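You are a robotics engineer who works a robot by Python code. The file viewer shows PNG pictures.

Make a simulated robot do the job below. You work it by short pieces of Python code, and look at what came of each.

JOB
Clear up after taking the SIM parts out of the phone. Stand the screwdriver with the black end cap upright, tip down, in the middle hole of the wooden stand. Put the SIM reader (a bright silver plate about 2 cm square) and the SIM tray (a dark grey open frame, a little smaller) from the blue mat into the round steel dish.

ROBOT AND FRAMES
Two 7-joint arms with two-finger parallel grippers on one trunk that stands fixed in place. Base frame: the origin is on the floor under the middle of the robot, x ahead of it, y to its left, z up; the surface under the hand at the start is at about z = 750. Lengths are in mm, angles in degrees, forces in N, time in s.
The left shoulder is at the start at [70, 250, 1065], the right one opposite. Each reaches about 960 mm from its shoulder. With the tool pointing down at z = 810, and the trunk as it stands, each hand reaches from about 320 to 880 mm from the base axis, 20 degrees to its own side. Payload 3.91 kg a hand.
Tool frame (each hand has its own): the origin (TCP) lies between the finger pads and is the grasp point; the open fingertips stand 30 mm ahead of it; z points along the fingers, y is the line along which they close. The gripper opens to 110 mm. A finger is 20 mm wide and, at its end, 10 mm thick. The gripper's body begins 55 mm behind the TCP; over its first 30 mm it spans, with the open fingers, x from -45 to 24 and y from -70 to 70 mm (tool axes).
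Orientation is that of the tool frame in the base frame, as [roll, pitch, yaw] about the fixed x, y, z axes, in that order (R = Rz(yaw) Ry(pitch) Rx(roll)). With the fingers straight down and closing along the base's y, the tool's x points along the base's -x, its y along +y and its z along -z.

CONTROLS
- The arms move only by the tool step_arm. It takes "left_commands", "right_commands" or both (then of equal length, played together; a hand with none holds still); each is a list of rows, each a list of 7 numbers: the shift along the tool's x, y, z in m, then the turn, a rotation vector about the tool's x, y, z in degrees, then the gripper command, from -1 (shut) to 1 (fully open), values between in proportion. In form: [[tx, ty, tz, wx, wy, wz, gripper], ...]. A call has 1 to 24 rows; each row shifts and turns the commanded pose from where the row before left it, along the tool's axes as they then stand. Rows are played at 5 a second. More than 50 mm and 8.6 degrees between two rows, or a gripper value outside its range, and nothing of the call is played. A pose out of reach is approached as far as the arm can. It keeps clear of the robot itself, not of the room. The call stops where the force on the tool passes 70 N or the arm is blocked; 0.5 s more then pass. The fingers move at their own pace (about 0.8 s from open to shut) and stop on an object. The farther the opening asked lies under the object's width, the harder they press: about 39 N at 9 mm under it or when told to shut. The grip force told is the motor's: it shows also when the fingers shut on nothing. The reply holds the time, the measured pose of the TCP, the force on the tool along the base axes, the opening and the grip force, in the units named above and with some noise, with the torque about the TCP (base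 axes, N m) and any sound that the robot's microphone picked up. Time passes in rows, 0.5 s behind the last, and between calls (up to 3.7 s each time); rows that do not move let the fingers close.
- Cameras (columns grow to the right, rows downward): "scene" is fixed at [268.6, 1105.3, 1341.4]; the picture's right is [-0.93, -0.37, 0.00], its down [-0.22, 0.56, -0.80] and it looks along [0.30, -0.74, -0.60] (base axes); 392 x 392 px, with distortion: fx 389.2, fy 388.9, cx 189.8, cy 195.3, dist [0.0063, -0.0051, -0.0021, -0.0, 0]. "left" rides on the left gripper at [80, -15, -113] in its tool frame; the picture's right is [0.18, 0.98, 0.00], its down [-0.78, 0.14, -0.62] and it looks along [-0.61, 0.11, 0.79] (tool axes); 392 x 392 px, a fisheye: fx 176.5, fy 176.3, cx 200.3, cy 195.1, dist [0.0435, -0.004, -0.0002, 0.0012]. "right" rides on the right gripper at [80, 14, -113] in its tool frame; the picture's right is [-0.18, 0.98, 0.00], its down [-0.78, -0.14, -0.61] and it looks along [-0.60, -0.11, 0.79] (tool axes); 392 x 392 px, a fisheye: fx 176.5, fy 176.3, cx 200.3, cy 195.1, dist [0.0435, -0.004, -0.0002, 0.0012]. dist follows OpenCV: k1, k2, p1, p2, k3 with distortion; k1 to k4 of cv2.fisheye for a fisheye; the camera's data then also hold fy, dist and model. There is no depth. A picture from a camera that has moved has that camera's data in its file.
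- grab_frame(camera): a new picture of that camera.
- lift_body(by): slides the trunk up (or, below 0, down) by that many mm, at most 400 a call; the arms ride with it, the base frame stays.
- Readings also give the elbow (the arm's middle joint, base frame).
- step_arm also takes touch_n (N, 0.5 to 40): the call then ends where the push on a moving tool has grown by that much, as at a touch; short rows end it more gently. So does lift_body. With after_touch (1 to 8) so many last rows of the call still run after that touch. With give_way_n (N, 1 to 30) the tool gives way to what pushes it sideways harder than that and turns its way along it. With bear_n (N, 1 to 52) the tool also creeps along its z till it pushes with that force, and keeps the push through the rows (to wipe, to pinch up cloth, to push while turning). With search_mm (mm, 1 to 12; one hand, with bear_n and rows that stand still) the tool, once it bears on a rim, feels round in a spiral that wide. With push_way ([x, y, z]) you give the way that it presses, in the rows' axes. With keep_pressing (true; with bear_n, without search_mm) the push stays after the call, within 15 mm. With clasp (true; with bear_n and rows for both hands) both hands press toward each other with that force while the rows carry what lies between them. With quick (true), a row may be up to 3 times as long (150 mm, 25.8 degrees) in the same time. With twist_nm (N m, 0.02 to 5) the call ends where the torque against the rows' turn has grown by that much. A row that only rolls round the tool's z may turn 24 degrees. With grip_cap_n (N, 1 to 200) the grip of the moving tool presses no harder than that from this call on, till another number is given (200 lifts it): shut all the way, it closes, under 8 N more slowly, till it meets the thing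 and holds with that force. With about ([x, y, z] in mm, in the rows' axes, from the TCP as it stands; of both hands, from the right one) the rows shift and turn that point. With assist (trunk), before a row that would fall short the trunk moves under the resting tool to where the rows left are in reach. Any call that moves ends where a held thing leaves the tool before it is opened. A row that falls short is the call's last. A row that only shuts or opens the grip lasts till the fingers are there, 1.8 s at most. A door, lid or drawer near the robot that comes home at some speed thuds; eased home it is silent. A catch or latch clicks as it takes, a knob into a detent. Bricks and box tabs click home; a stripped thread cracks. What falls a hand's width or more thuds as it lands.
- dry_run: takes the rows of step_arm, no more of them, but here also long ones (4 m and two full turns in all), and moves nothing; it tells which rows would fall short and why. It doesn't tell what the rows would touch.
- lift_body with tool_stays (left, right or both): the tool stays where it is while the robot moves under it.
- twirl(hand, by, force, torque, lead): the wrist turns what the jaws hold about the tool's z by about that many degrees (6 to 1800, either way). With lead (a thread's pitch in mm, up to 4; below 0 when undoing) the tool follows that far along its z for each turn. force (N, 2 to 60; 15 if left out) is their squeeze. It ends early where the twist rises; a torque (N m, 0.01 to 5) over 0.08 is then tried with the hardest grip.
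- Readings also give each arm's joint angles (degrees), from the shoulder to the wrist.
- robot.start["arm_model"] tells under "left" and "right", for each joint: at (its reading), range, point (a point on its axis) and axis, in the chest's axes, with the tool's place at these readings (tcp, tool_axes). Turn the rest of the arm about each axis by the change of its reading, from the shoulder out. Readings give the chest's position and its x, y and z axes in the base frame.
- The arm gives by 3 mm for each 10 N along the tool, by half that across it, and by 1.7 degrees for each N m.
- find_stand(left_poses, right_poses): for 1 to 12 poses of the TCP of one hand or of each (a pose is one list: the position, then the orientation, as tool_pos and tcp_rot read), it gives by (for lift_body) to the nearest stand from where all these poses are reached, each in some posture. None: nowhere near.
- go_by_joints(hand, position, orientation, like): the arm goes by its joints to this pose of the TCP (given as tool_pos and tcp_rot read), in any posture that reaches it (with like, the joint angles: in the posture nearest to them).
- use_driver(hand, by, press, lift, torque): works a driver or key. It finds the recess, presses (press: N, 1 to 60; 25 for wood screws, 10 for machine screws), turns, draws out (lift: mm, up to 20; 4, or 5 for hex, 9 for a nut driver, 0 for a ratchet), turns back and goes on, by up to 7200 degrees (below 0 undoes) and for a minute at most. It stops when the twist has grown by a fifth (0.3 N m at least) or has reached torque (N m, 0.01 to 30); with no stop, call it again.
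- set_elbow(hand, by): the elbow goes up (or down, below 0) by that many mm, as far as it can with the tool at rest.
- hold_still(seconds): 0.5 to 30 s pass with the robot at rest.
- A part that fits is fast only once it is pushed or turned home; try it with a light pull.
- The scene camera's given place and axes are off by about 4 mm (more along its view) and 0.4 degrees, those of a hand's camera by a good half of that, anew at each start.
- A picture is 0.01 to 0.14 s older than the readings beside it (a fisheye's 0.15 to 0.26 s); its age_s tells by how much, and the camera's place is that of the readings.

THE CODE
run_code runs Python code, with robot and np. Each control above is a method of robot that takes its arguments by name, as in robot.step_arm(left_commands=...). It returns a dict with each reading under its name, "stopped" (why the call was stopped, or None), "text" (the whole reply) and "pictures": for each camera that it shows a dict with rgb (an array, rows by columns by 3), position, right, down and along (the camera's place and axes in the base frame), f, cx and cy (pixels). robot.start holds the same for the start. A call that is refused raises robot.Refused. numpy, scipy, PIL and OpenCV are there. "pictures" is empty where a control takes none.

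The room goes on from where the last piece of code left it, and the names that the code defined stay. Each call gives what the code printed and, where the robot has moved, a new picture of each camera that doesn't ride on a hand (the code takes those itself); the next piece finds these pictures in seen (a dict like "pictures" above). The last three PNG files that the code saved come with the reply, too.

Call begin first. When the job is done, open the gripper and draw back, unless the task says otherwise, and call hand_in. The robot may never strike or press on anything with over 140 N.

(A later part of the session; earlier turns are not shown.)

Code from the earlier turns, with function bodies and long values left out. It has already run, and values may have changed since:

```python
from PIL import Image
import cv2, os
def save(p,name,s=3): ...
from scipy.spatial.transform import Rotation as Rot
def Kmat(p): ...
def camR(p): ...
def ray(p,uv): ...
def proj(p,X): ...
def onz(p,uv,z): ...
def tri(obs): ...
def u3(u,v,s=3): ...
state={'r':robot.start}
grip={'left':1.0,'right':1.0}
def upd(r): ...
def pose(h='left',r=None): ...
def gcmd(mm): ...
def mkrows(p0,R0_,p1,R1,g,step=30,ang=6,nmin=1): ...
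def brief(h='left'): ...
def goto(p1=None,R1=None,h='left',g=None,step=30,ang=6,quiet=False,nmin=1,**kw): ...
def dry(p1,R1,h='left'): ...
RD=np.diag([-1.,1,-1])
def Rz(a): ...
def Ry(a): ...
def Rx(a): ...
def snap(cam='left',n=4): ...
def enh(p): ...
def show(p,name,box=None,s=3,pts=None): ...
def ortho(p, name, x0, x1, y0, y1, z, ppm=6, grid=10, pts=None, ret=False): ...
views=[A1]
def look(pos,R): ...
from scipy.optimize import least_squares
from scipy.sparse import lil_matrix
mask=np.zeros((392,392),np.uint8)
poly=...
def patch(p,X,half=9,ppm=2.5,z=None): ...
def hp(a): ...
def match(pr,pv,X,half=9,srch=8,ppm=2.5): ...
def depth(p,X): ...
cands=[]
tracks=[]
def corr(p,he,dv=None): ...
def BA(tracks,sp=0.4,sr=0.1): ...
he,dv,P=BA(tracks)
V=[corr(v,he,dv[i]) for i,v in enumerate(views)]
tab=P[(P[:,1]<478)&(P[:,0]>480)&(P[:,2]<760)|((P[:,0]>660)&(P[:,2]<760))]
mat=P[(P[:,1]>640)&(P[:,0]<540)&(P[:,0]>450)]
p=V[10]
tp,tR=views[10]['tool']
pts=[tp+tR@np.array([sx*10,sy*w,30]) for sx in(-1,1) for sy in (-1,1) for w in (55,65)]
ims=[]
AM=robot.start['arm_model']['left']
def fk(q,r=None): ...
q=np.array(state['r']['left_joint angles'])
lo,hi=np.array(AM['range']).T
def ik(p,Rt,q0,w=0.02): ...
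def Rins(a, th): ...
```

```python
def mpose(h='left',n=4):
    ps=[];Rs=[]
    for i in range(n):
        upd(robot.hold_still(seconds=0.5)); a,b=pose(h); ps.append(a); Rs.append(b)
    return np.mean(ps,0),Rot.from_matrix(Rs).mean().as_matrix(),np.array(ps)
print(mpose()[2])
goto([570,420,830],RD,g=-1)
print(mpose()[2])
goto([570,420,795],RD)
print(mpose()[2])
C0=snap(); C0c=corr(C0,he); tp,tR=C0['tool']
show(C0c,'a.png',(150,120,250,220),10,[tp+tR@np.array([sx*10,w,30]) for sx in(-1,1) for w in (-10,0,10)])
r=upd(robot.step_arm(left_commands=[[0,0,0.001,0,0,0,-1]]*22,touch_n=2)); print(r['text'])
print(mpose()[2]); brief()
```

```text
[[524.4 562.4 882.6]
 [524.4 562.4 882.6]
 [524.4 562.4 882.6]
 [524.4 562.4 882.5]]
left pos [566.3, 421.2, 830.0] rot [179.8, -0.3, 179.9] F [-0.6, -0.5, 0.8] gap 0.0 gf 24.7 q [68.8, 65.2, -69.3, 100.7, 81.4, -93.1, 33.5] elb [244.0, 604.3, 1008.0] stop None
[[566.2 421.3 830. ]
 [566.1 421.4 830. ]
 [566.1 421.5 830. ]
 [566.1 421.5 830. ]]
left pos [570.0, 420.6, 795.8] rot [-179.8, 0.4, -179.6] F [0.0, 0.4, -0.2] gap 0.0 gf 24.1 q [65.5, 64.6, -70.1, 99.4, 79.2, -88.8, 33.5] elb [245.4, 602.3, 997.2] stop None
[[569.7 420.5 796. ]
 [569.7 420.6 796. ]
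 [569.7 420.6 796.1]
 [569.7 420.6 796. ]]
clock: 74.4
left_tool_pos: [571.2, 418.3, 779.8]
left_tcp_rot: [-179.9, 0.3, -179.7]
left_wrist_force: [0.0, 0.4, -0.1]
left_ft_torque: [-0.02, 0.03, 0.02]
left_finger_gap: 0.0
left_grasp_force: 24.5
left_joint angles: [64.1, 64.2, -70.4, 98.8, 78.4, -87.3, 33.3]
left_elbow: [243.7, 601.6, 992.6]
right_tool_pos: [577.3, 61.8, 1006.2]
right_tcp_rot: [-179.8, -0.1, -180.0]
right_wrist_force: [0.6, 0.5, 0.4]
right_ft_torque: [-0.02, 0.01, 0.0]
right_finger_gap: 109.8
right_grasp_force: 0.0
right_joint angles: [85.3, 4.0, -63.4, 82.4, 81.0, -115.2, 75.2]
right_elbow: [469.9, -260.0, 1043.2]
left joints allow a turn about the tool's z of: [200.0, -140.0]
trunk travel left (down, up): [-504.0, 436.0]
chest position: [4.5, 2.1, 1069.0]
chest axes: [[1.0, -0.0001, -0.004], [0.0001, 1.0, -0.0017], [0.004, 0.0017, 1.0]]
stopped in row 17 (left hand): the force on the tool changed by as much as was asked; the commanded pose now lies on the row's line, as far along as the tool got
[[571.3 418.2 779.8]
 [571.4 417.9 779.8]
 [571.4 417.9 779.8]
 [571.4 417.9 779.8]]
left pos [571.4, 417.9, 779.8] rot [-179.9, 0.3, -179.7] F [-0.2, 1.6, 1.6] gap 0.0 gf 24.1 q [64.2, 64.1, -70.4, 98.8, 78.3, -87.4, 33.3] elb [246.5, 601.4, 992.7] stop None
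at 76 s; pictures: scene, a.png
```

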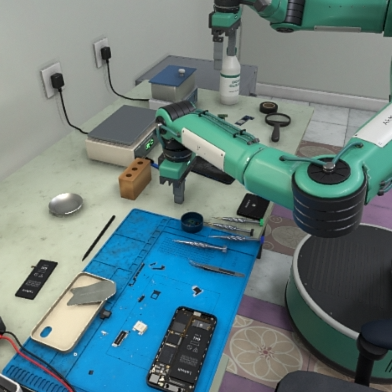

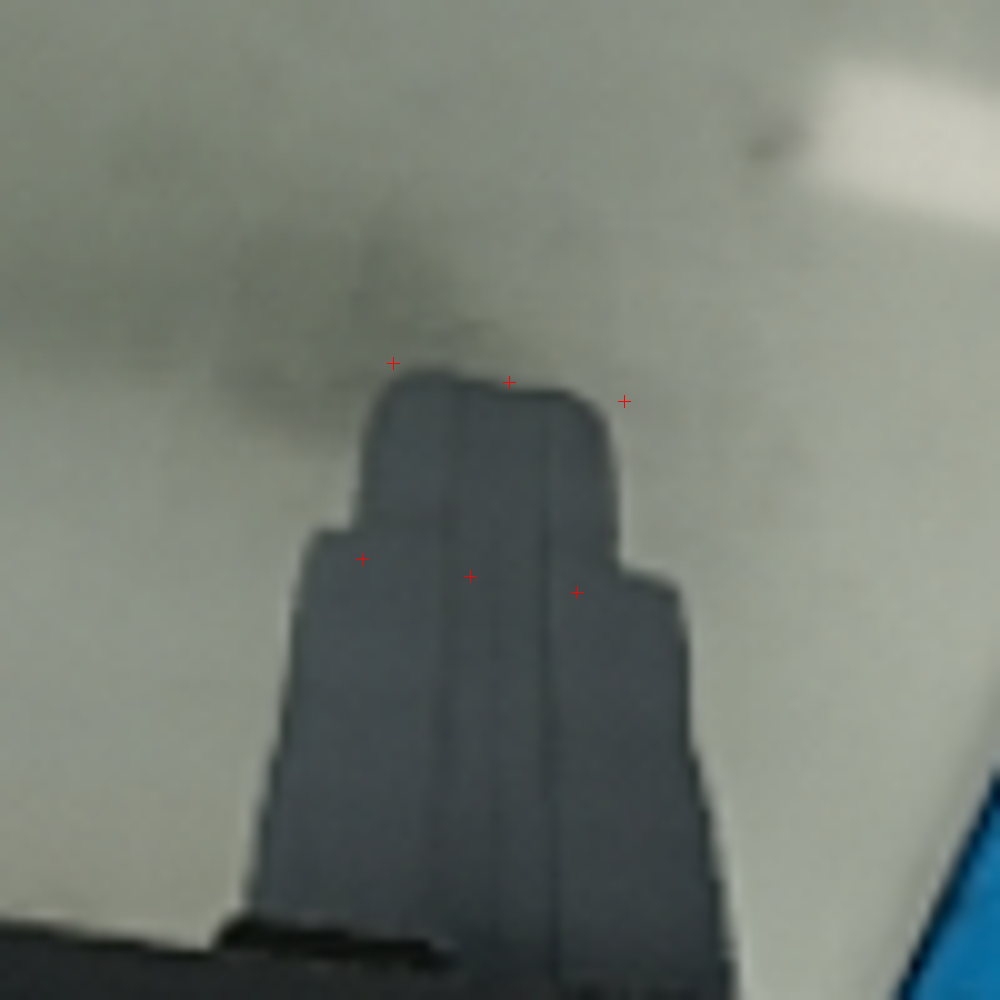

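```python
def rel(d,h='left',n=1,g=None,show_=True,**kw):
    p0,Rc=pose(h)
    if g is not None: grip[h]=g
    t=Rc.T@np.array(d,float)/n/1000
    r=upd(robot.step_arm(**{h+'_commands':[[*map(float,t),0,0,0,grip[h]]]*n},**kw))
    if show_: print(d,'->',r[h+'_tool_pos'],r[h+'_tcp_rot'],'F',r[h+'_wrist_force'],'chest',r['chest position'],r['stopped'])
    return r
rel([0,0,5],n=2); rel([0,0,5],n=2); rel([0,0,10],n=2); rel([0,0,-5],n=2); rel([0,0,-5],n=2)
rel([0,1,0]);rel([0,1,0]);rel([0,1,0]);rel([0,-1,0]);rel([0,-1,0]);rel([0,-1,0]);rel([1,0,0]);rel([1,0,0]);rel([-1,0,0]);rel([-1,0,0])
```

```text
[0, 0, 5] -> [570.0, 419.5, 786.3] [-179.8, 0.3, -179.7] F [0.7, 0.3, -0.3] chest [4.6, 2.2, 1069.1] None
[0, 0, 5] -> [570.4, 419.4, 789.2] [-179.7, 0.4, -179.6] F [0.6, -0.4, 0.1] chest [4.6, 2.2, 1069.1] None
[0, 0, 10] -> [570.0, 419.4, 799.1] [-179.8, 0.5, -179.7] F [0.0, 0.3, 0.0] chest [4.5, 2.2, 1069.1] None
[0, 0, -5] -> [570.8, 418.9, 793.9] [-179.8, 0.4, -179.8] F [-0.3, -0.7, 0.1] chest [4.7, 2.2, 1069.1] None
[0, 0, -5] -> [570.8, 417.8, 789.4] [-179.8, 0.4, -179.8] F [-0.4, 0.1, 0.3] chest [4.7, 2.2, 1069.1] None
[0, 1, 0] -> [571.5, 419.3, 790.0] [-179.8, 0.3, -179.6] F [-0.4, -0.2, -0.3] chest [4.6, 2.3, 1069.1] None
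[0, 1, 0] -> [571.3, 419.8, 789.9] [-179.7, 0.3, -179.7] F [-0.7, -1.0, 0.1] chest [4.7, 2.2, 1069.1] None
[0, 1, 0] -> [570.6, 421.4, 789.5] [-179.9, 0.4, -179.5] F [-0.3, 0.2, -0.3] chest [4.6, 2.2, 1069.1] None
[0, -1, 0] -> [570.9, 421.3, 789.8] [-179.8, 0.3, -179.7] F [0.0, 0.2, -0.2] chest [4.6, 2.2, 1069.1] None
[0, -1, 0] -> [570.3, 419.6, 788.3] [-179.8, 0.3, -179.7] F [-1.0, 0.3, 0.4] chest [4.7, 2.2, 1069.1] None
[0, -1, 0] -> [570.3, 420.0, 790.2] [-179.8, 0.3, -179.6] F [-0.2, -0.8, -0.2] chest [4.6, 2.2, 1069.1] None
[1, 0, 0] -> [571.0, 418.5, 788.5] [-179.8, 0.3, -179.7] F [0.6, 0.1, -0.6] chest [4.7, 2.2, 1069.1] None
[1, 0, 0] -> [573.7, 419.8, 789.1] [-179.8, 0.3, -179.7] F [0.3, -0.2, 0.2] chest [4.7, 2.2, 1069.1] None
[-1, 0, 0] -> [572.4, 419.5, 790.7] [-179.8, 0.3, -179.7] F [-1.5, -0.5, 0.6] chest [4.6, 2.2, 1069.1] None
[-1, 0, 0] -> [569.5, 418.4, 789.0] [-179.8, 0.3, -179.7] F [0.0, -0.3, 1.0] chest [4.6, 2.2, 1069.1] None
at 86 s; pictures: scene
```

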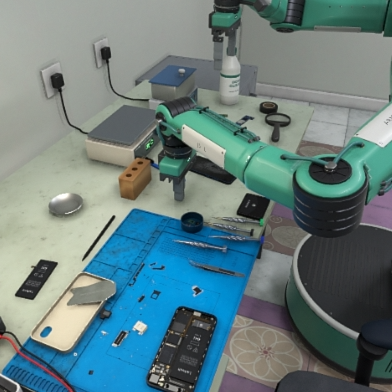

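```python
cmd={'p':np.array([570.8,418.8,789.5]),'R':Rot.from_euler('xyz',[-179.8,0.32,-179.7],degrees=True).as_matrix()}
def mv(p1=None,R1=None,g=None,step=30,ang=6,nmin=1,quiet=False,pad=0,adapt=0.25,**kw):
    p0,Rc=cmd['p'].copy(),cmd['R'].copy()
    p1=p0 if p1 is None else np.array(p1,float); R1=Rc if R1 is None else R1
    if g is not None: grip['left']=g
    rows=mkrows(p0,Rc,p1,R1,grip['left'],step,ang,nmin)+[[0,0,0,0,0,0,grip['left']]]*pad
    for i in range(0,len(rows),24):
        r=upd(robot.step_arm(left_commands=rows[i:i+24],**kw))
        if r['stopped']: break
    pm,Rm=pose()
    if r['stopped']:
        d=p1-p0; s=np.clip((pm-p0)@d/max(d@d,1e-9),0,1)
        cmd['p']=p0+s*d; cmd['R']=Rc@Rot.from_rotvec(s*Rot.from_matrix(Rc.T@R1).as_rotvec()).as_matrix()
    else:
        cmd['p']=p1+adapt*(pm-p1); cmd['R']=R1@Rot.from_rotvec(adapt*Rot.from_matrix(R1.T@Rm).as_rotvec()).as_matrix()
    if not quiet: brief()
    return r
mv([590,482,800],RD); mv([590,482,790],RD)
mv([590,482,775],step=0.7,touch_n=2); mpose(n=1); brief()
mv([590,482,795]); mv([590,600,795],step=20); mv([590,600,790])
```

```text
left pos [590.9, 482.1, 800.4] rot [180.0, -0.1, 179.9] F [0.5, 0.0, 0.4] gap 0.0 gf 24.6 q [65.4, 65.7, -67.9, 90.7, 79.9, -89.3, 22.9] elb [238.4, 604.9, 999.7] stop None
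left pos [590.9, 482.6, 789.6] rot [179.9, 0.0, 179.9] F [0.2, 0.7, -0.2] gap 0.0 gf 24.4 q [64.5, 65.5, -68.2, 90.4, 79.3, -88.3, 22.9] elb [239.8, 606.9, 996.7] stop None
left pos [589.9, 481.5, 785.0] rot [179.9, 0.0, 179.9] F [1.3, 0.0, 2.5] gap 0.0 gf 23.9 q [64.1, 65.4, -68.2, 90.3, 79.1, -87.9, 23.0] elb [237.7, 608.3, 995.1] stop stopped in row 7 (left hand): the force on the tool changed by as much as was asked; the commanded pose now lies on the row's line, as far along as the tool got
left pos [589.9, 481.5, 785.0] rot [179.9, 0.0, 179.9] F [0.7, 0.4, 2.8] gap 0.0 gf 24.2 q [64.1, 65.3, -68.3, 90.3, 79.1, -87.9, 23.0] elb [238.1, 606.1, 996.6] stop None
left pos [591.1, 483.1, 795.0] rot [179.9, 0.0, 179.9] F [-0.4, 0.5, -0.5] gap 0.0 gf 24.2 q [64.8, 65.5, -67.8, 90.5, 79.4, -89.0, 23.0] elb [238.5, 605.0, 998.7] stop None
left pos [588.9, 599.0, 793.5] rot [-179.9, 0.0, 179.9] F [-0.7, -0.7, 0.3] gap 0.0 gf 24.9 q [63.6, 69.3, -65.3, 77.4, 81.1, -87.6, 6.2] elb [218.5, 618.7, 1006.8] stop None
left pos [588.9, 599.1, 790.9] rot [-180.0, 0.0, 179.9] F [-0.4, 0.7, 0.4] gap 0.0 gf 24.6 q [63.3, 69.2, -65.4, 77.3, 81.0, -87.2, 6.2] elb [215.7, 617.6, 1005.7] stop None
at 93 s; pictures: scene
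```

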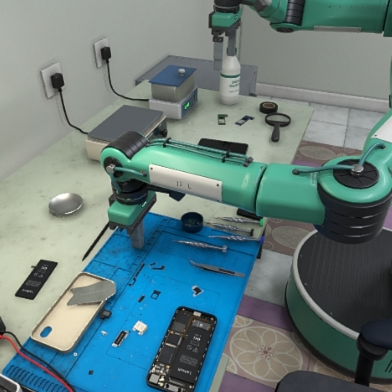

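```python
mv([590,600,850])
Rg=Rz(0.6)@Rx(10)@RD
ax=np.array([397,471.75,756.7]); zt=Rg[:,2]
def gp(e): return ax+(e-30)*zt
mv(gp(-70),Rg,g=gcmd(13))
mv(gp(-15),Rg,step=10,pad=2); print('target',gp(-15))
def snapc(n=4):
    upd(robot.hold_still(seconds=0.5)); return corr(snap('left',n),he)
G=snapc(); tp,tR=G['tool']; w=state['r']['left_finger_gap']/2
show(G,'a.png',(140,110,260,230),9,[tp+tR@np.array([sx*10,sy*w,30]) for sx in(-1,1) for sy in (-1,1)]+[ax+[d,0.01*d,-0.035*d] for d in (-22,-10,0,10,40)])
```

```text
left pos [592.2, 600.8, 853.6] rot [-180.0, 0.0, 179.9] F [-0.1, -0.8, 0.2] gap 0.0 gf 24.3 q [68.7, 69.7, -64.1, 78.0, 81.5, -94.0, 6.3] elb [216.4, 619.1, 1022.4] stop None
left pos [395.2, 453.2, 856.8] rot [170.3, 0.0, -179.6] F [1.0, 0.2, 1.0] gap 13.0 gf 0.1 q [60.6, 87.9, -63.6, 129.7, 79.9, -94.9, 41.7] elb [103.5, 648.9, 1058.6] stop None
left pos [396.8, 462.2, 802.2] rot [169.8, -0.1, -179.6] F [0.2, -0.4, 0.4] gap 13.0 gf 0.1 q [55.1, 87.5, -67.5, 127.7, 73.4, -87.9, 41.7] elb [104.8, 647.3, 1053.9] stop None
target [397.08 463.94 801.02]
at 98 s; pictures: scene, a.png
```

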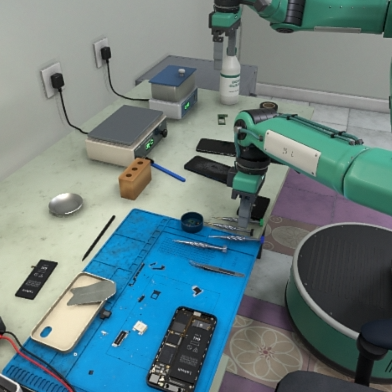

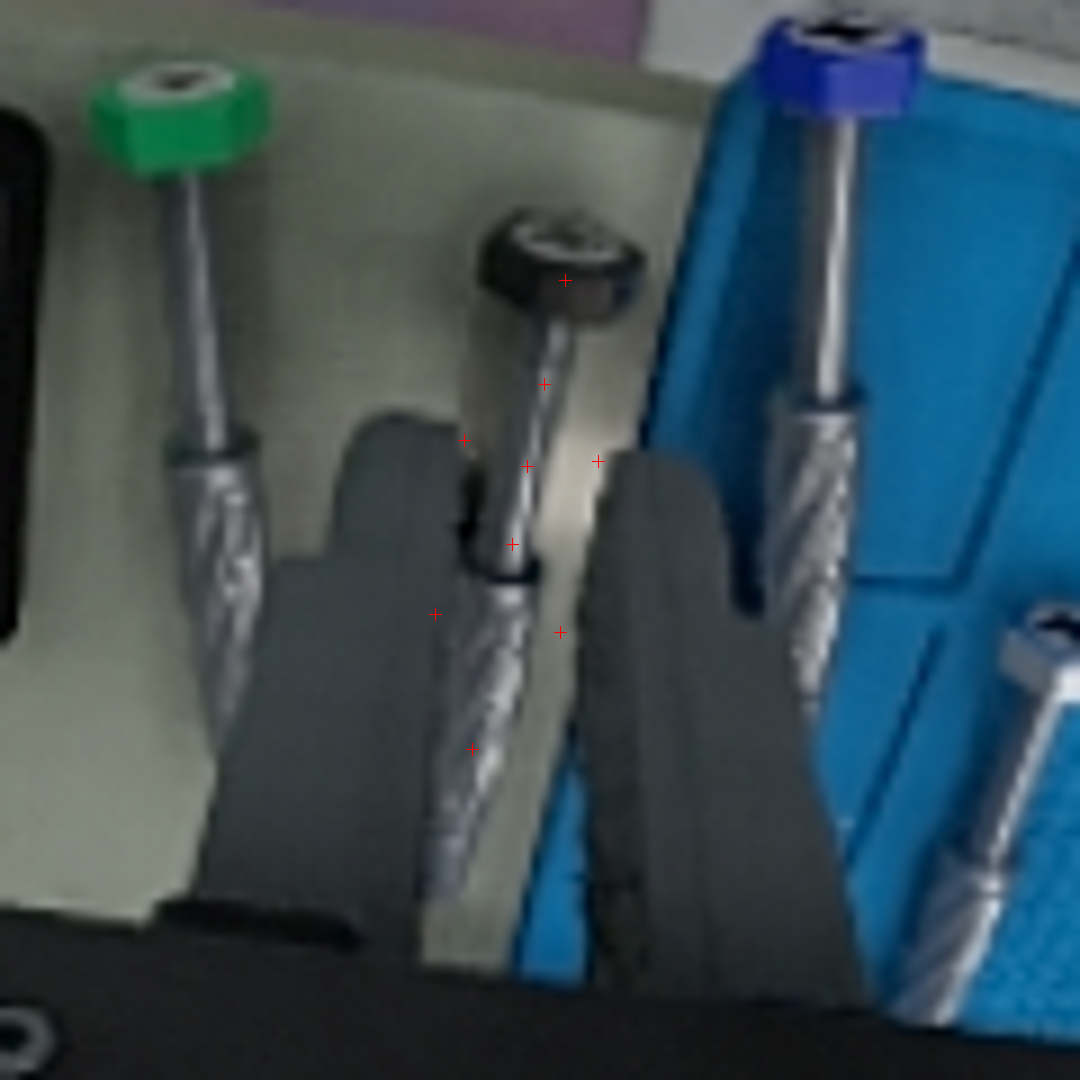

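```python
for v in views[:12]+[C0,corr(G,-he)]:
    tp,tR=v['tool']; print(tR.T@(v['position']-tp), np.round(tR.T@v['along'],4).tolist())
print(G['tool'][0],cmd['p'])
```

```text
[  78.54  -14.17 -112.84] [-0.6045, 0.1096, 0.7891]
[  81.1  -11.4 -111.4] [-0.6058, 0.1096, 0.7881]
[  79.36  -14.82 -113.29] [-0.6067, 0.1094, 0.7874]
[  80.2   -15.23 -112.28] [-0.6063, 0.1103, 0.7876]
[  79.84  -14.63 -112.66] [-0.6065, 0.1082, 0.7876]
[  80.83  -12.85 -112.55] [-0.6048, 0.1095, 0.7887]
[  81.34  -13.78 -112.02] [-0.6051, 0.1099, 0.7886]
[  80.47  -13.58 -112.88] [-0.6041, 0.1115, 0.7891]
[  78.44  -13.34 -112.68] [-0.6058, 0.1074, 0.7884]
[  79.43  -13.83 -110.83] [-0.6044, 0.1092, 0.7892]
[  80.82  -13.57 -113.37] [-0.605, 0.108, 0.7889]
[  80.49  -14.6  -111.89] [-0.6067, 0.1098, 0.7873]
[  79.2   -15.38 -111.59] [-0.6065, 0.1089, 0.7877]
[  81.13  -14.06 -111.72] [-0.6057, 0.1083, 0.7883]
[396.9 462.3 802.5] [397.01 463.5  801.31]
at 98 s; pictures: none, as the robot has not moved
```

```python
def ortn(M): U,_,Vt=np.linalg.svd(M); return U@Vt
mt=np.mean([v['tool'][1].T@(v['position']-v['tool'][0]) for v in views],0)
mR=Rot.from_matrix([ortn(v['tool'][1].T@camR(v)) for v in views]).mean().as_matrix()
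print(mt,np.round(mR,4).tolist())
mt=np.array([80,-14.5,-112.8])
def ctool(v):
    Rt=ortn(camR(v))@mR.T; return v['position']-Rt@mt,Rt
def snapc(n=4):
    upd(robot.hold_still(seconds=0.5)); v=snap('left',n); q=corr(v,he); q['ct']=ctool(v); return q
def eul(Rm): return Rot.from_matrix(Rm).as_euler('xyz',degrees=True)
for e in (-15,-13,-11,-9,-7):
    mv(gp(e),Rg,adapt=0,quiet=True); G=snapc(2); print(gp(e),'cam',G['ct'][0]-gp(e),eul(G['ct'][1]),'read',G['tool'][0]-gp(e))
tp,tR=G['ct']
show(G,'a.png',(140,110,260,230),9,[tp+tR@np.array([sx*10,sy*w,30]) for sx in(-1,1) for sy in (-1,1)]+[ax+[d,0.01*d,-0.035*d] for d in (-22,-10,0,10,40)])
```

```text
[  80.02  -13.89 -112.51] [[0.178, -0.7755, -0.6058], [0.984, 0.1402, 0.1096], [-0.0, -0.6156, 0.7881]]
[397.08 463.94 801.02] cam [ 0.31 -0.94  1.99] [ 169.85   -0.08 -179.1 ] read [ 1.12 -1.14  0.18]
[397.08 464.28 799.05] cam [0.37 1.4  1.51] [ 169.79   -0.14 -179.04] read [ 1.62 -1.48  1.55]
[397.07 464.63 797.08] cam [-0.87 -1.39  0.22] [ 170.02   -0.09 -179.13] read [ 0.23 -0.13  0.32]
[397.07 464.98 795.11] cam [1.31 0.88 0.49] [ 169.82   -0.17 -179.03] read [-0.47  0.32  0.69]
[397.07 465.33 793.14] cam [0.44 1.85 0.57] [ 169.83   -0.09 -179.14] read [0.63 0.07 0.66]
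at 103 s; pictures: scene, a.png
```

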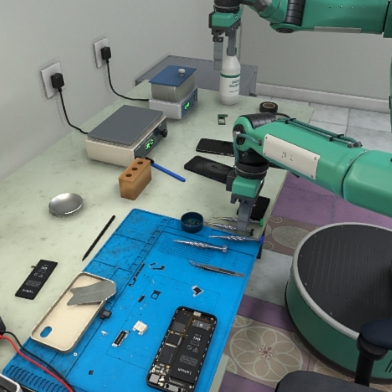

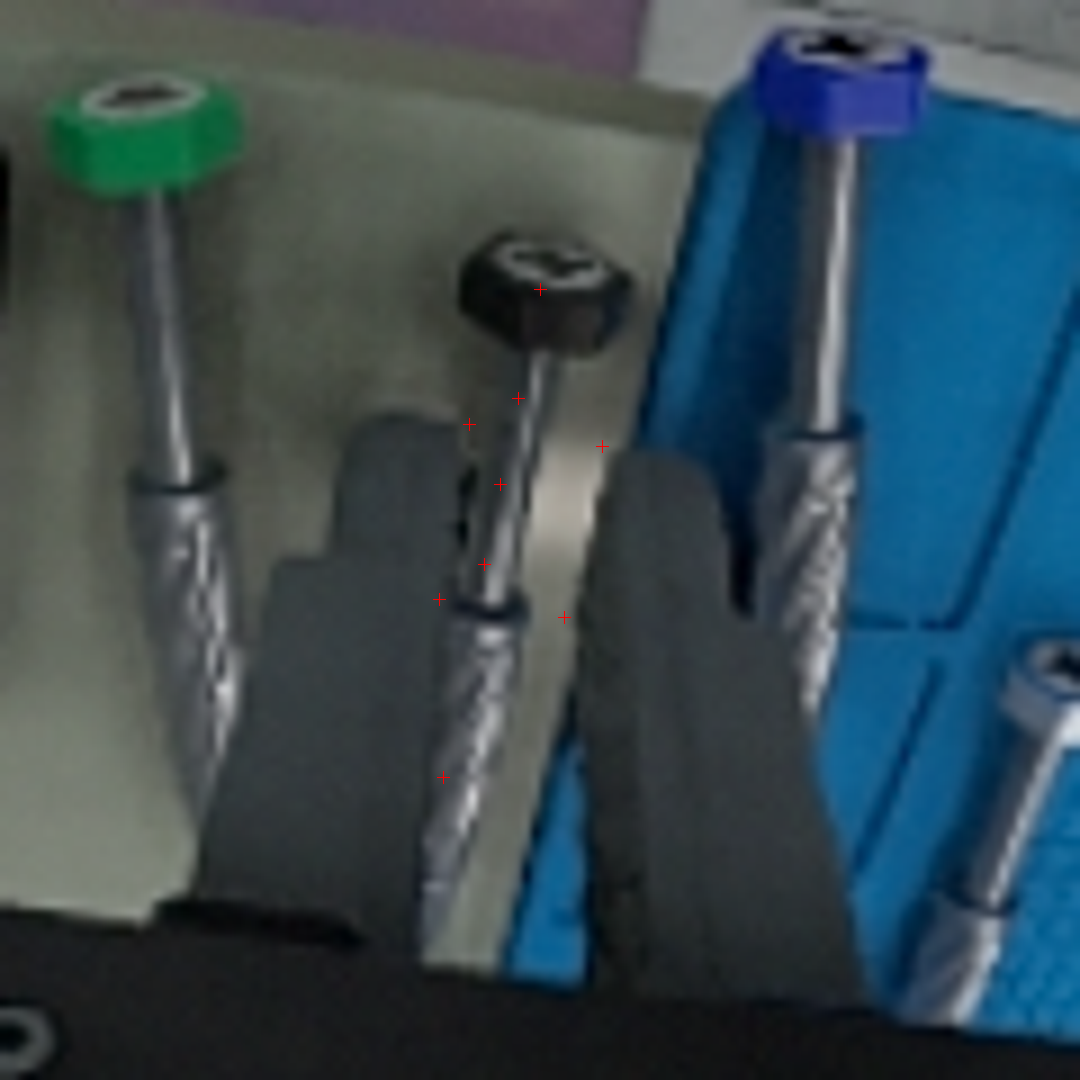

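```python
cmd['p']+=np.array([0.4,0,0.7])
mv(gp(6),Rg,step=0.6,touch_n=2.5,adapt=0)
print('e cmd',(cmd['p']-gp(0))@zt,'e read',(pose()[0]-gp(0))@zt)
G=snapc(); brief(); print('e cam',(G['ct'][0]-gp(0))@zt)
tp,tR=G['ct']
show(G,'a.png',(140,110,260,230),9)
```

```text
left pos [396.7, 466.4, 781.3] rot [169.7, -0.1, -179.1] F [-0.4, -1.3, 0.9] gap 12.9 gf 0.0 q [53.1, 87.3, -68.6, 126.3, 71.5, -85.3, 41.8] elb [104.0, 649.4, 1049.3] stop stopped in row 22 (left hand): the force on the tool changed by as much as was asked; the commanded pose now lies on the row's line, as far along as the tool got
e cmd 4.865284098140669 e read 4.845307985883051
left pos [396.3, 466.5, 783.8] rot [169.7, -0.1, -179.1] F [0.2, -0.1, 1.2] gap 13.0 gf 0.3 q [53.1, 87.3, -68.6, 126.5, 71.4, -85.3, 42.0] elb [104.0, 649.4, 1049.3] stop None
e cam 3.284182012124669
at 109 s; pictures: scene, a.png
```

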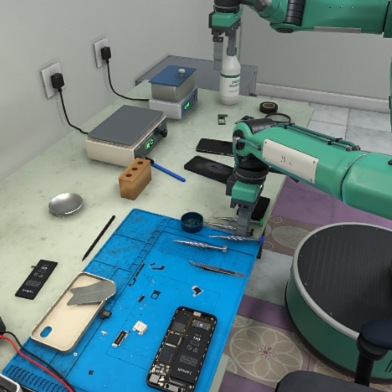

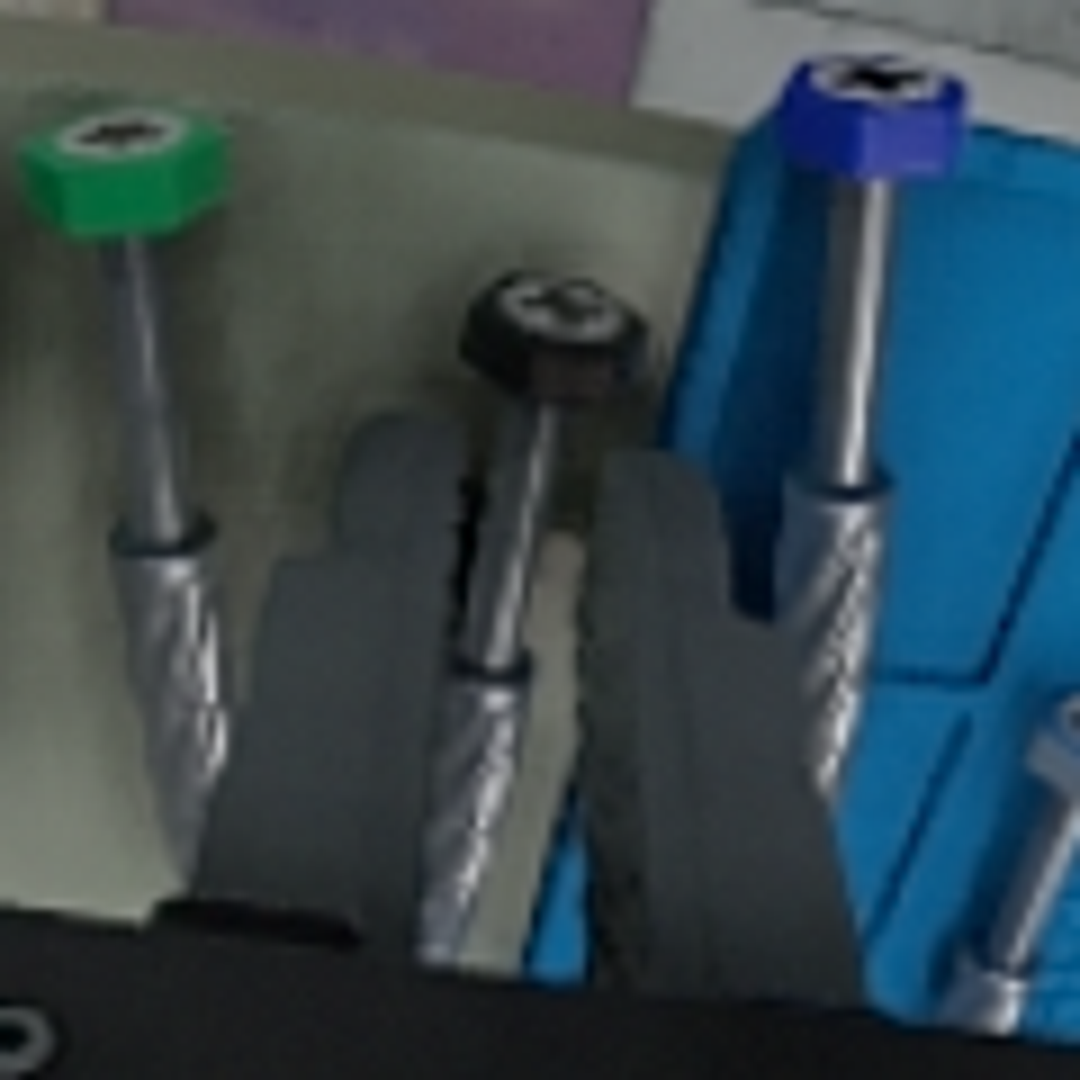

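```python
cmd['p']=gp(3.8)
mv(gp(3.4),adapt=0,quiet=True)
mv(g=-1,pad=4,adapt=0)
G=snapc(); show(G,'a.png',(140,110,260,230),9)
mv(cmd['p']+[0,0,25],step=4,adapt=0)
G=snapc(); show(G,'b.png',(140,110,260,230),9)
```

```text
left pos [396.7, 466.4, 783.2] rot [169.7, -0.2, -179.1] F [-0.8, 0.4, -0.3] gap 4.5 gf 39.2 q [53.1, 87.2, -68.6, 126.4, 71.5, -85.4, 41.9] elb [102.0, 651.6, 1049.0] stop None
left pos [396.2, 466.8, 807.9] rot [169.7, -0.2, -179.1] F [0.3, -0.1, -1.0] gap 4.5 gf 39.1 q [54.9, 88.2, -66.4, 127.4, 74.3, -88.3, 41.2] elb [99.8, 646.4, 1057.4] stop None
at 113 s; pictures: scene, a.png, b.png
```

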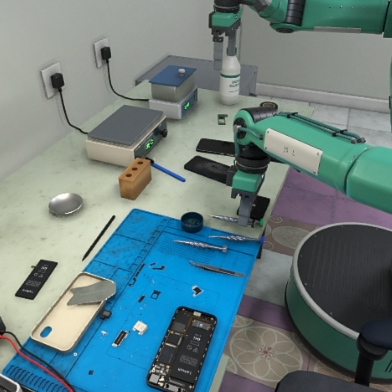

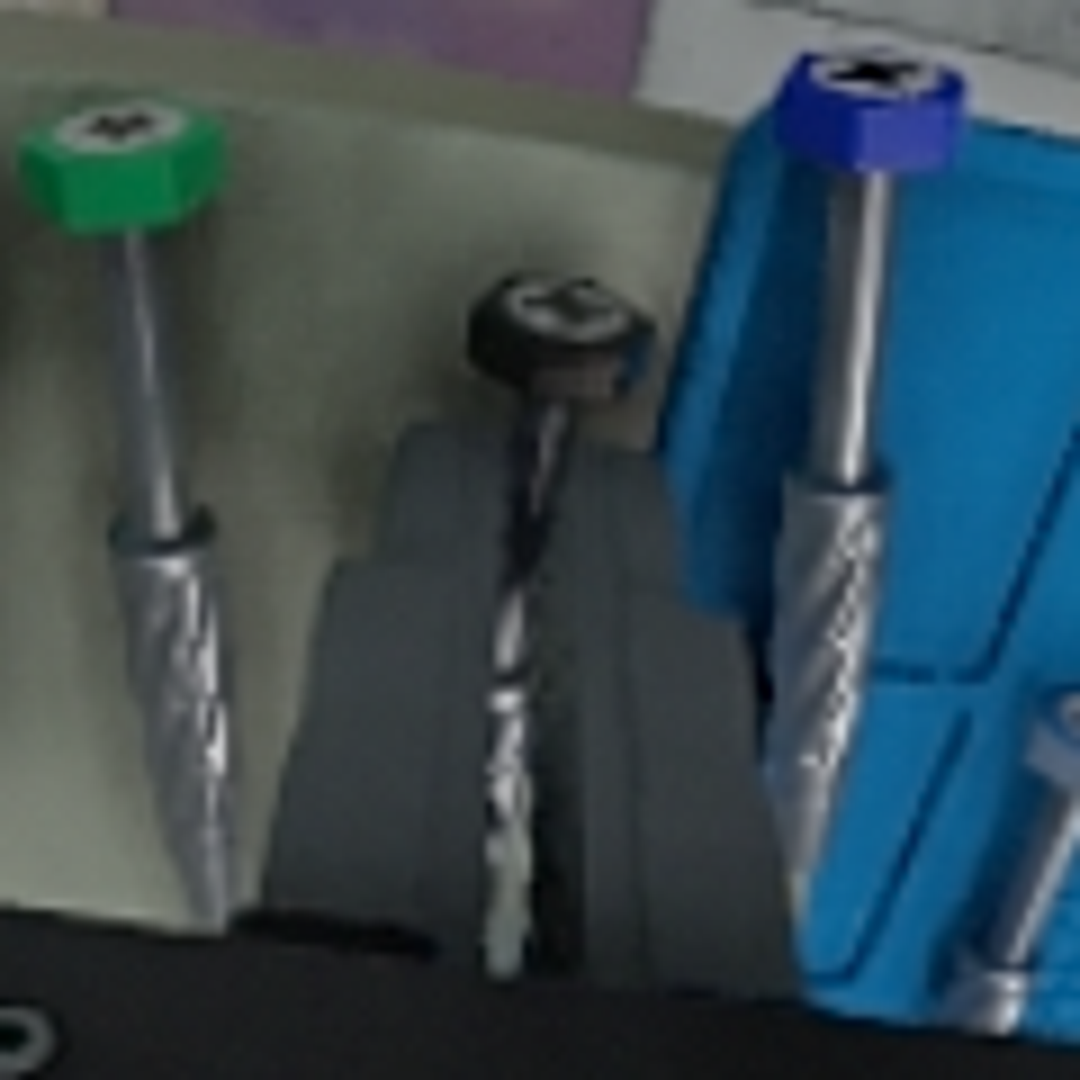

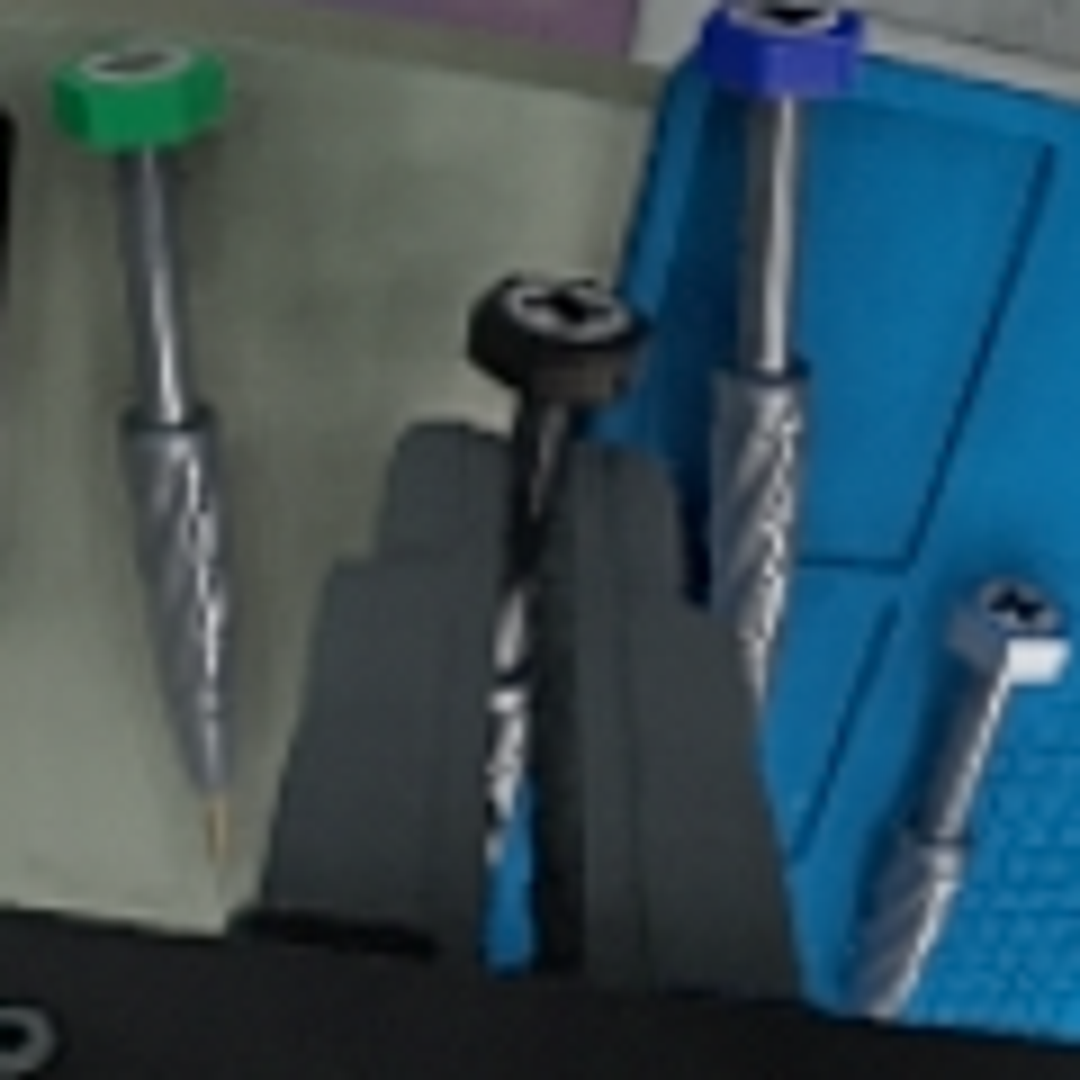

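```python
mv([420,460,900],step=15)
mv([520,450,950],RD,step=20,ang=4)
mv(None,Rz(-90)@RD); mv(None,Rz(-180)@RD)
dry([630,406,950],Rins(0,2))
G=snapc(); show(G,'a.png')
```

```text
left pos [418.8, 460.8, 899.8] rot [169.7, -0.2, -179.1] F [0.6, -0.8, -1.1] gap 4.5 gf 39.2 q [62.8, 84.7, -57.4, 125.5, 83.3, -102.6, 39.8] elb [124.0, 647.7, 1051.6] stop None
left pos [521.3, 447.8, 949.7] rot [179.8, -0.3, 180.0] F [-0.1, 0.1, -0.1] gap 4.5 gf 38.9 q [69.5, 70.6, -53.6, 106.3, 87.9, -108.3, 33.2] elb [213.9, 620.0, 1025.6] stop None
left pos [519.8, 449.3, 949.1] rot [-179.9, -0.1, 89.9] F [-0.3, 0.6, -0.8] gap 4.5 gf 38.7 q [71.8, 71.2, -55.6, 106.6, 88.9, -107.9, -56.7] elb [210.2, 623.7, 1028.5] stop None
left pos [520.4, 449.4, 949.0] rot [179.7, 0.1, -0.1] F [0.6, 0.3, 0.4] gap 4.5 gf 38.8 q [70.4, 71.1, -54.4, 106.2, 88.6, -107.7, -147.2] elb [207.4, 622.7, 1029.4] stop None
every row is in reach
at 124 s; pictures: scene, a.png
```

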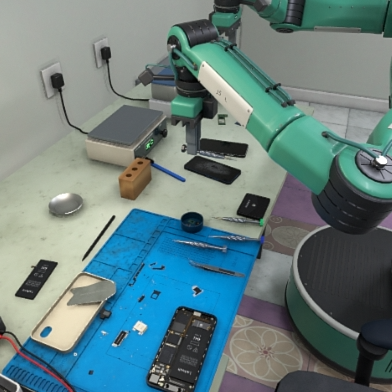

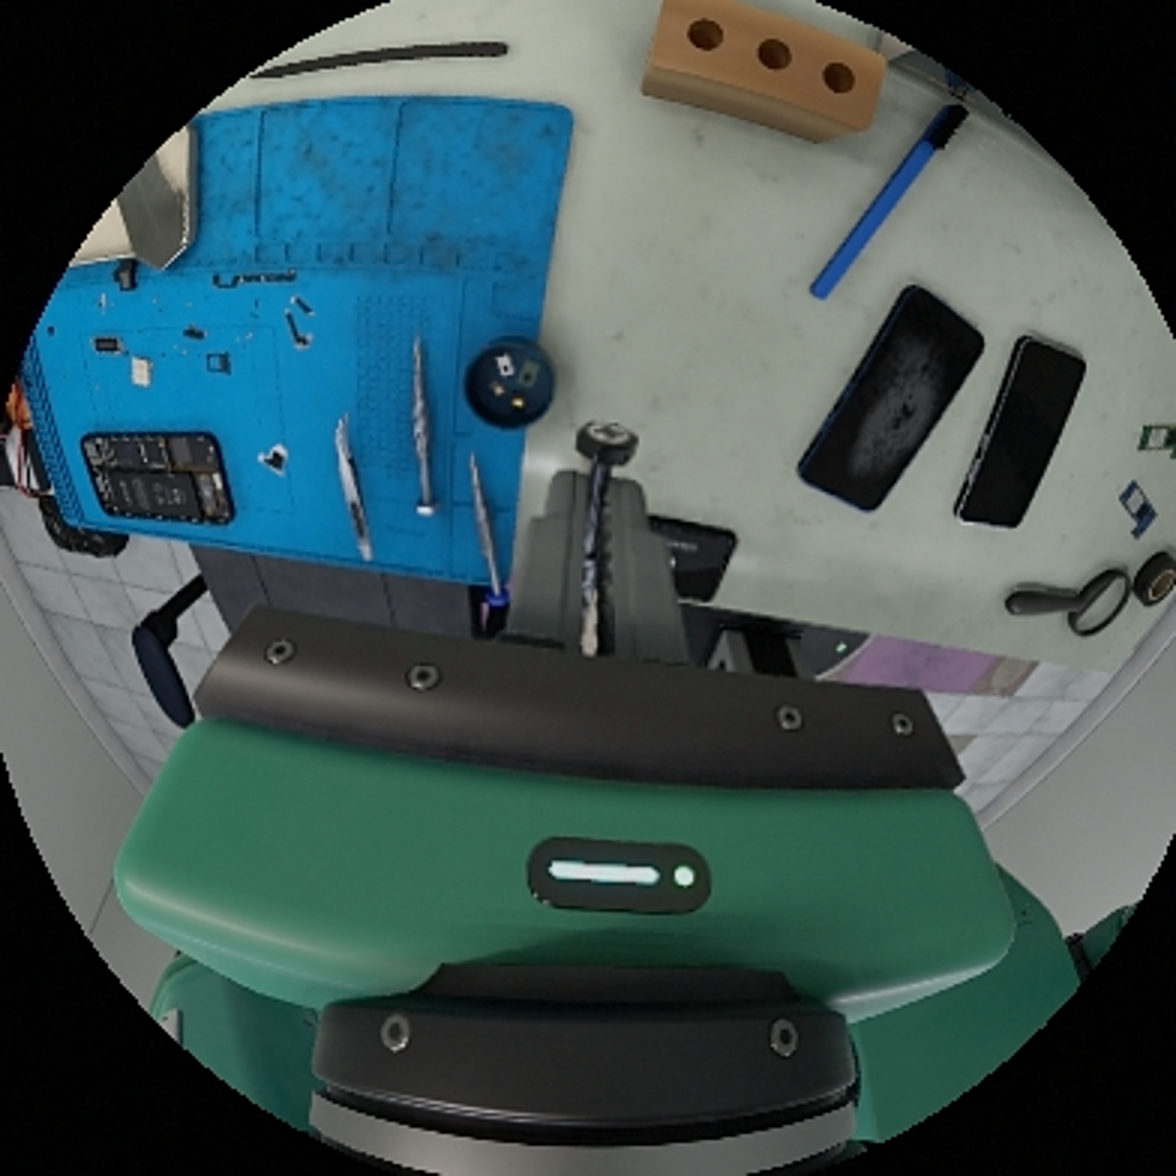

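```python
mv([575,428,950],Rins(0,46),ang=4)
mv([630,406,950],Rins(0,2),ang=4)
G=snapc(); show(G,'a.png')
S=snap('scene'); show(S,'b.png',(80,60,230,210),7)
Rr=snap('right'); show(Rr,'c.png')
print(eul(cmd['R']),cmd['p'])
```

```text
left pos [574.4, 429.3, 949.9] rot [-180.0, -44.3, 0.0] F [0.2, -0.7, -0.5] gap 4.5 gf 38.9 q [58.7, 81.2, -52.4, 122.1, 59.9, -64.1, -135.8] elb [142.1, 643.2, 1038.9] stop None
left pos [629.3, 404.7, 950.9] rot [-178.5, -87.8, -1.5] F [0.0, 0.4, 0.5] gap 4.5 gf 38.9 q [42.5, 77.0, -54.5, 121.8, -16.2, -42.1, -85.7] elb [150.0, 635.4, 994.9] stop None
[-179.6   -87.95   -0.4 ] [629.83 405.68 950.23]
at 130 s; pictures: scene, a.png, b.png, c.png
```

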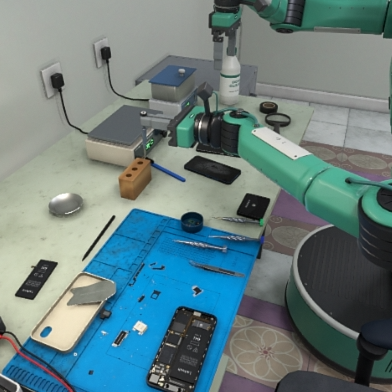

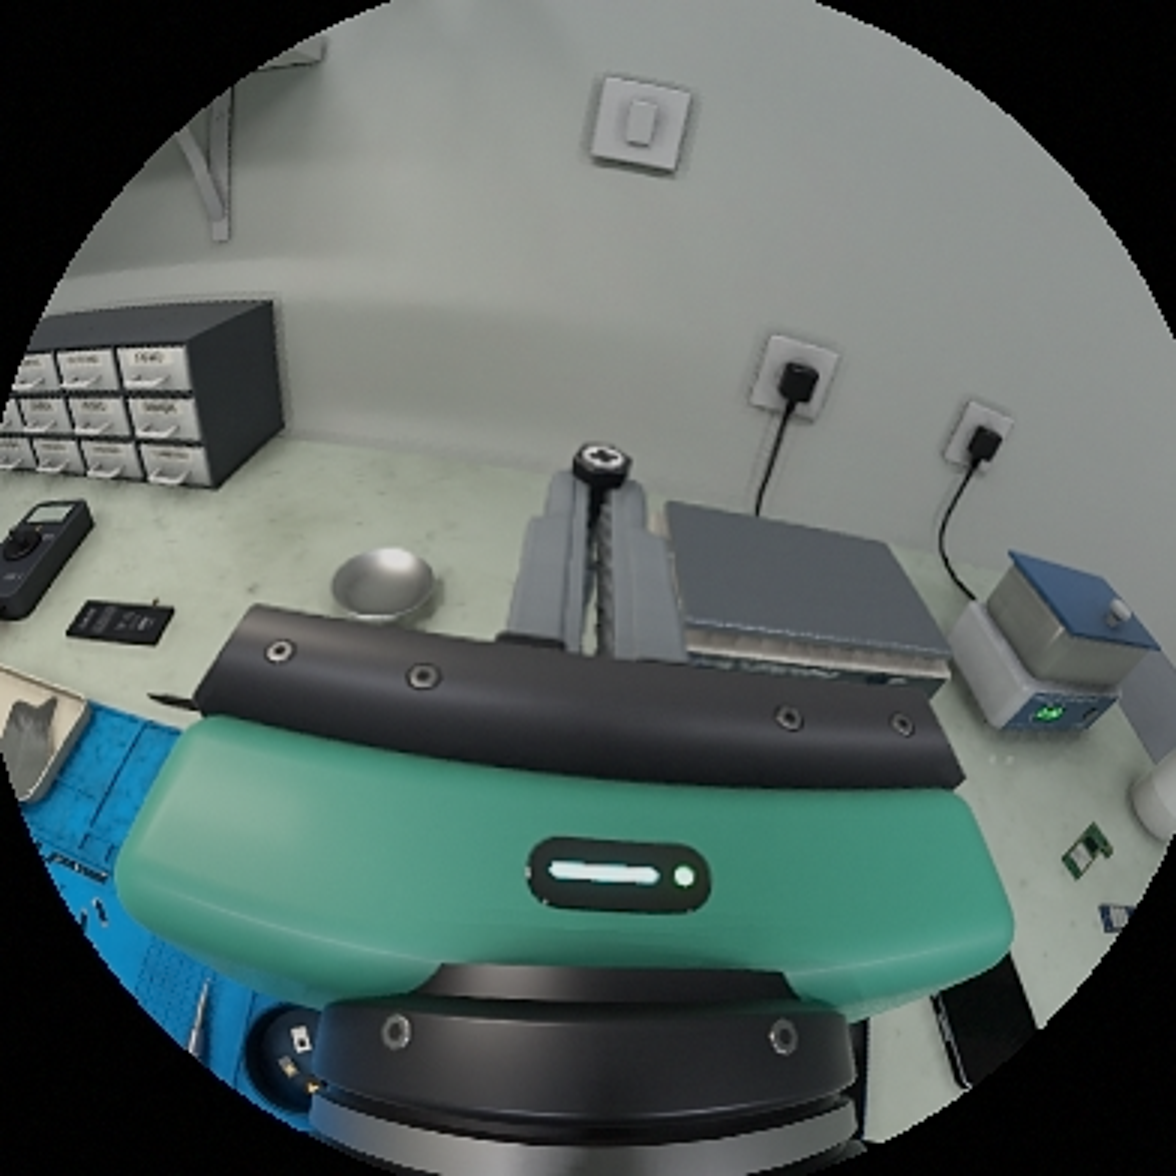

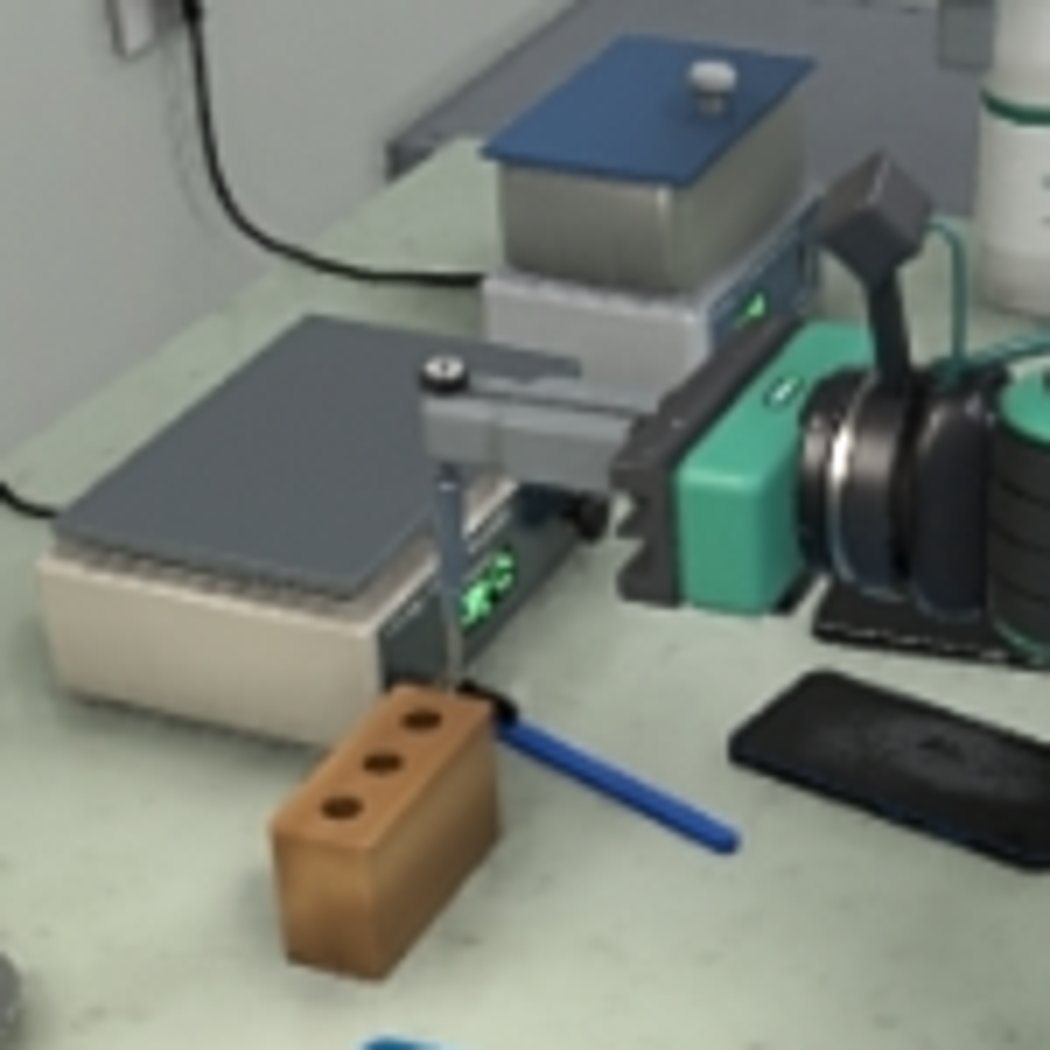

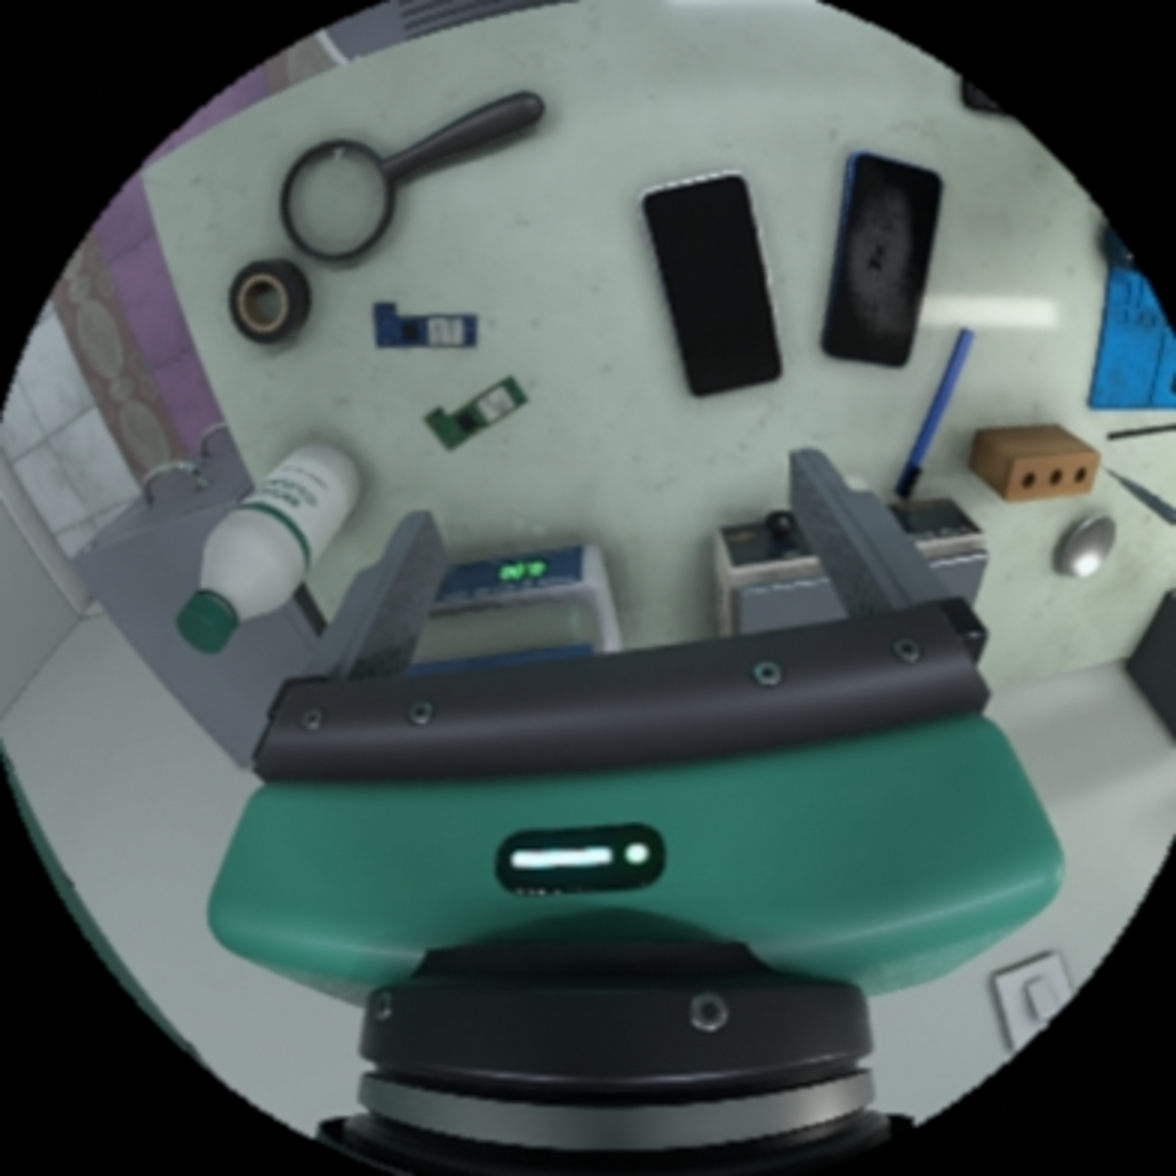

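```python
show(G,'a.png',(140,110,260,230),9)
upd(robot.hold_still(seconds=3))
G2=snapc(); show(G2,'b.png',(140,110,260,230),9); brief()
```

```text
left pos [629.1, 404.9, 950.9] rot [-178.1, -87.7, -1.9] F [0.4, -0.3, -0.5] gap 4.5 gf 38.8 q [42.5, 77.0, -54.6, 121.8, -16.0, -42.1, -85.8] elb [150.0, 635.4, 994.9] stop None
at 133 s; pictures: scene, a.png, b.png
```

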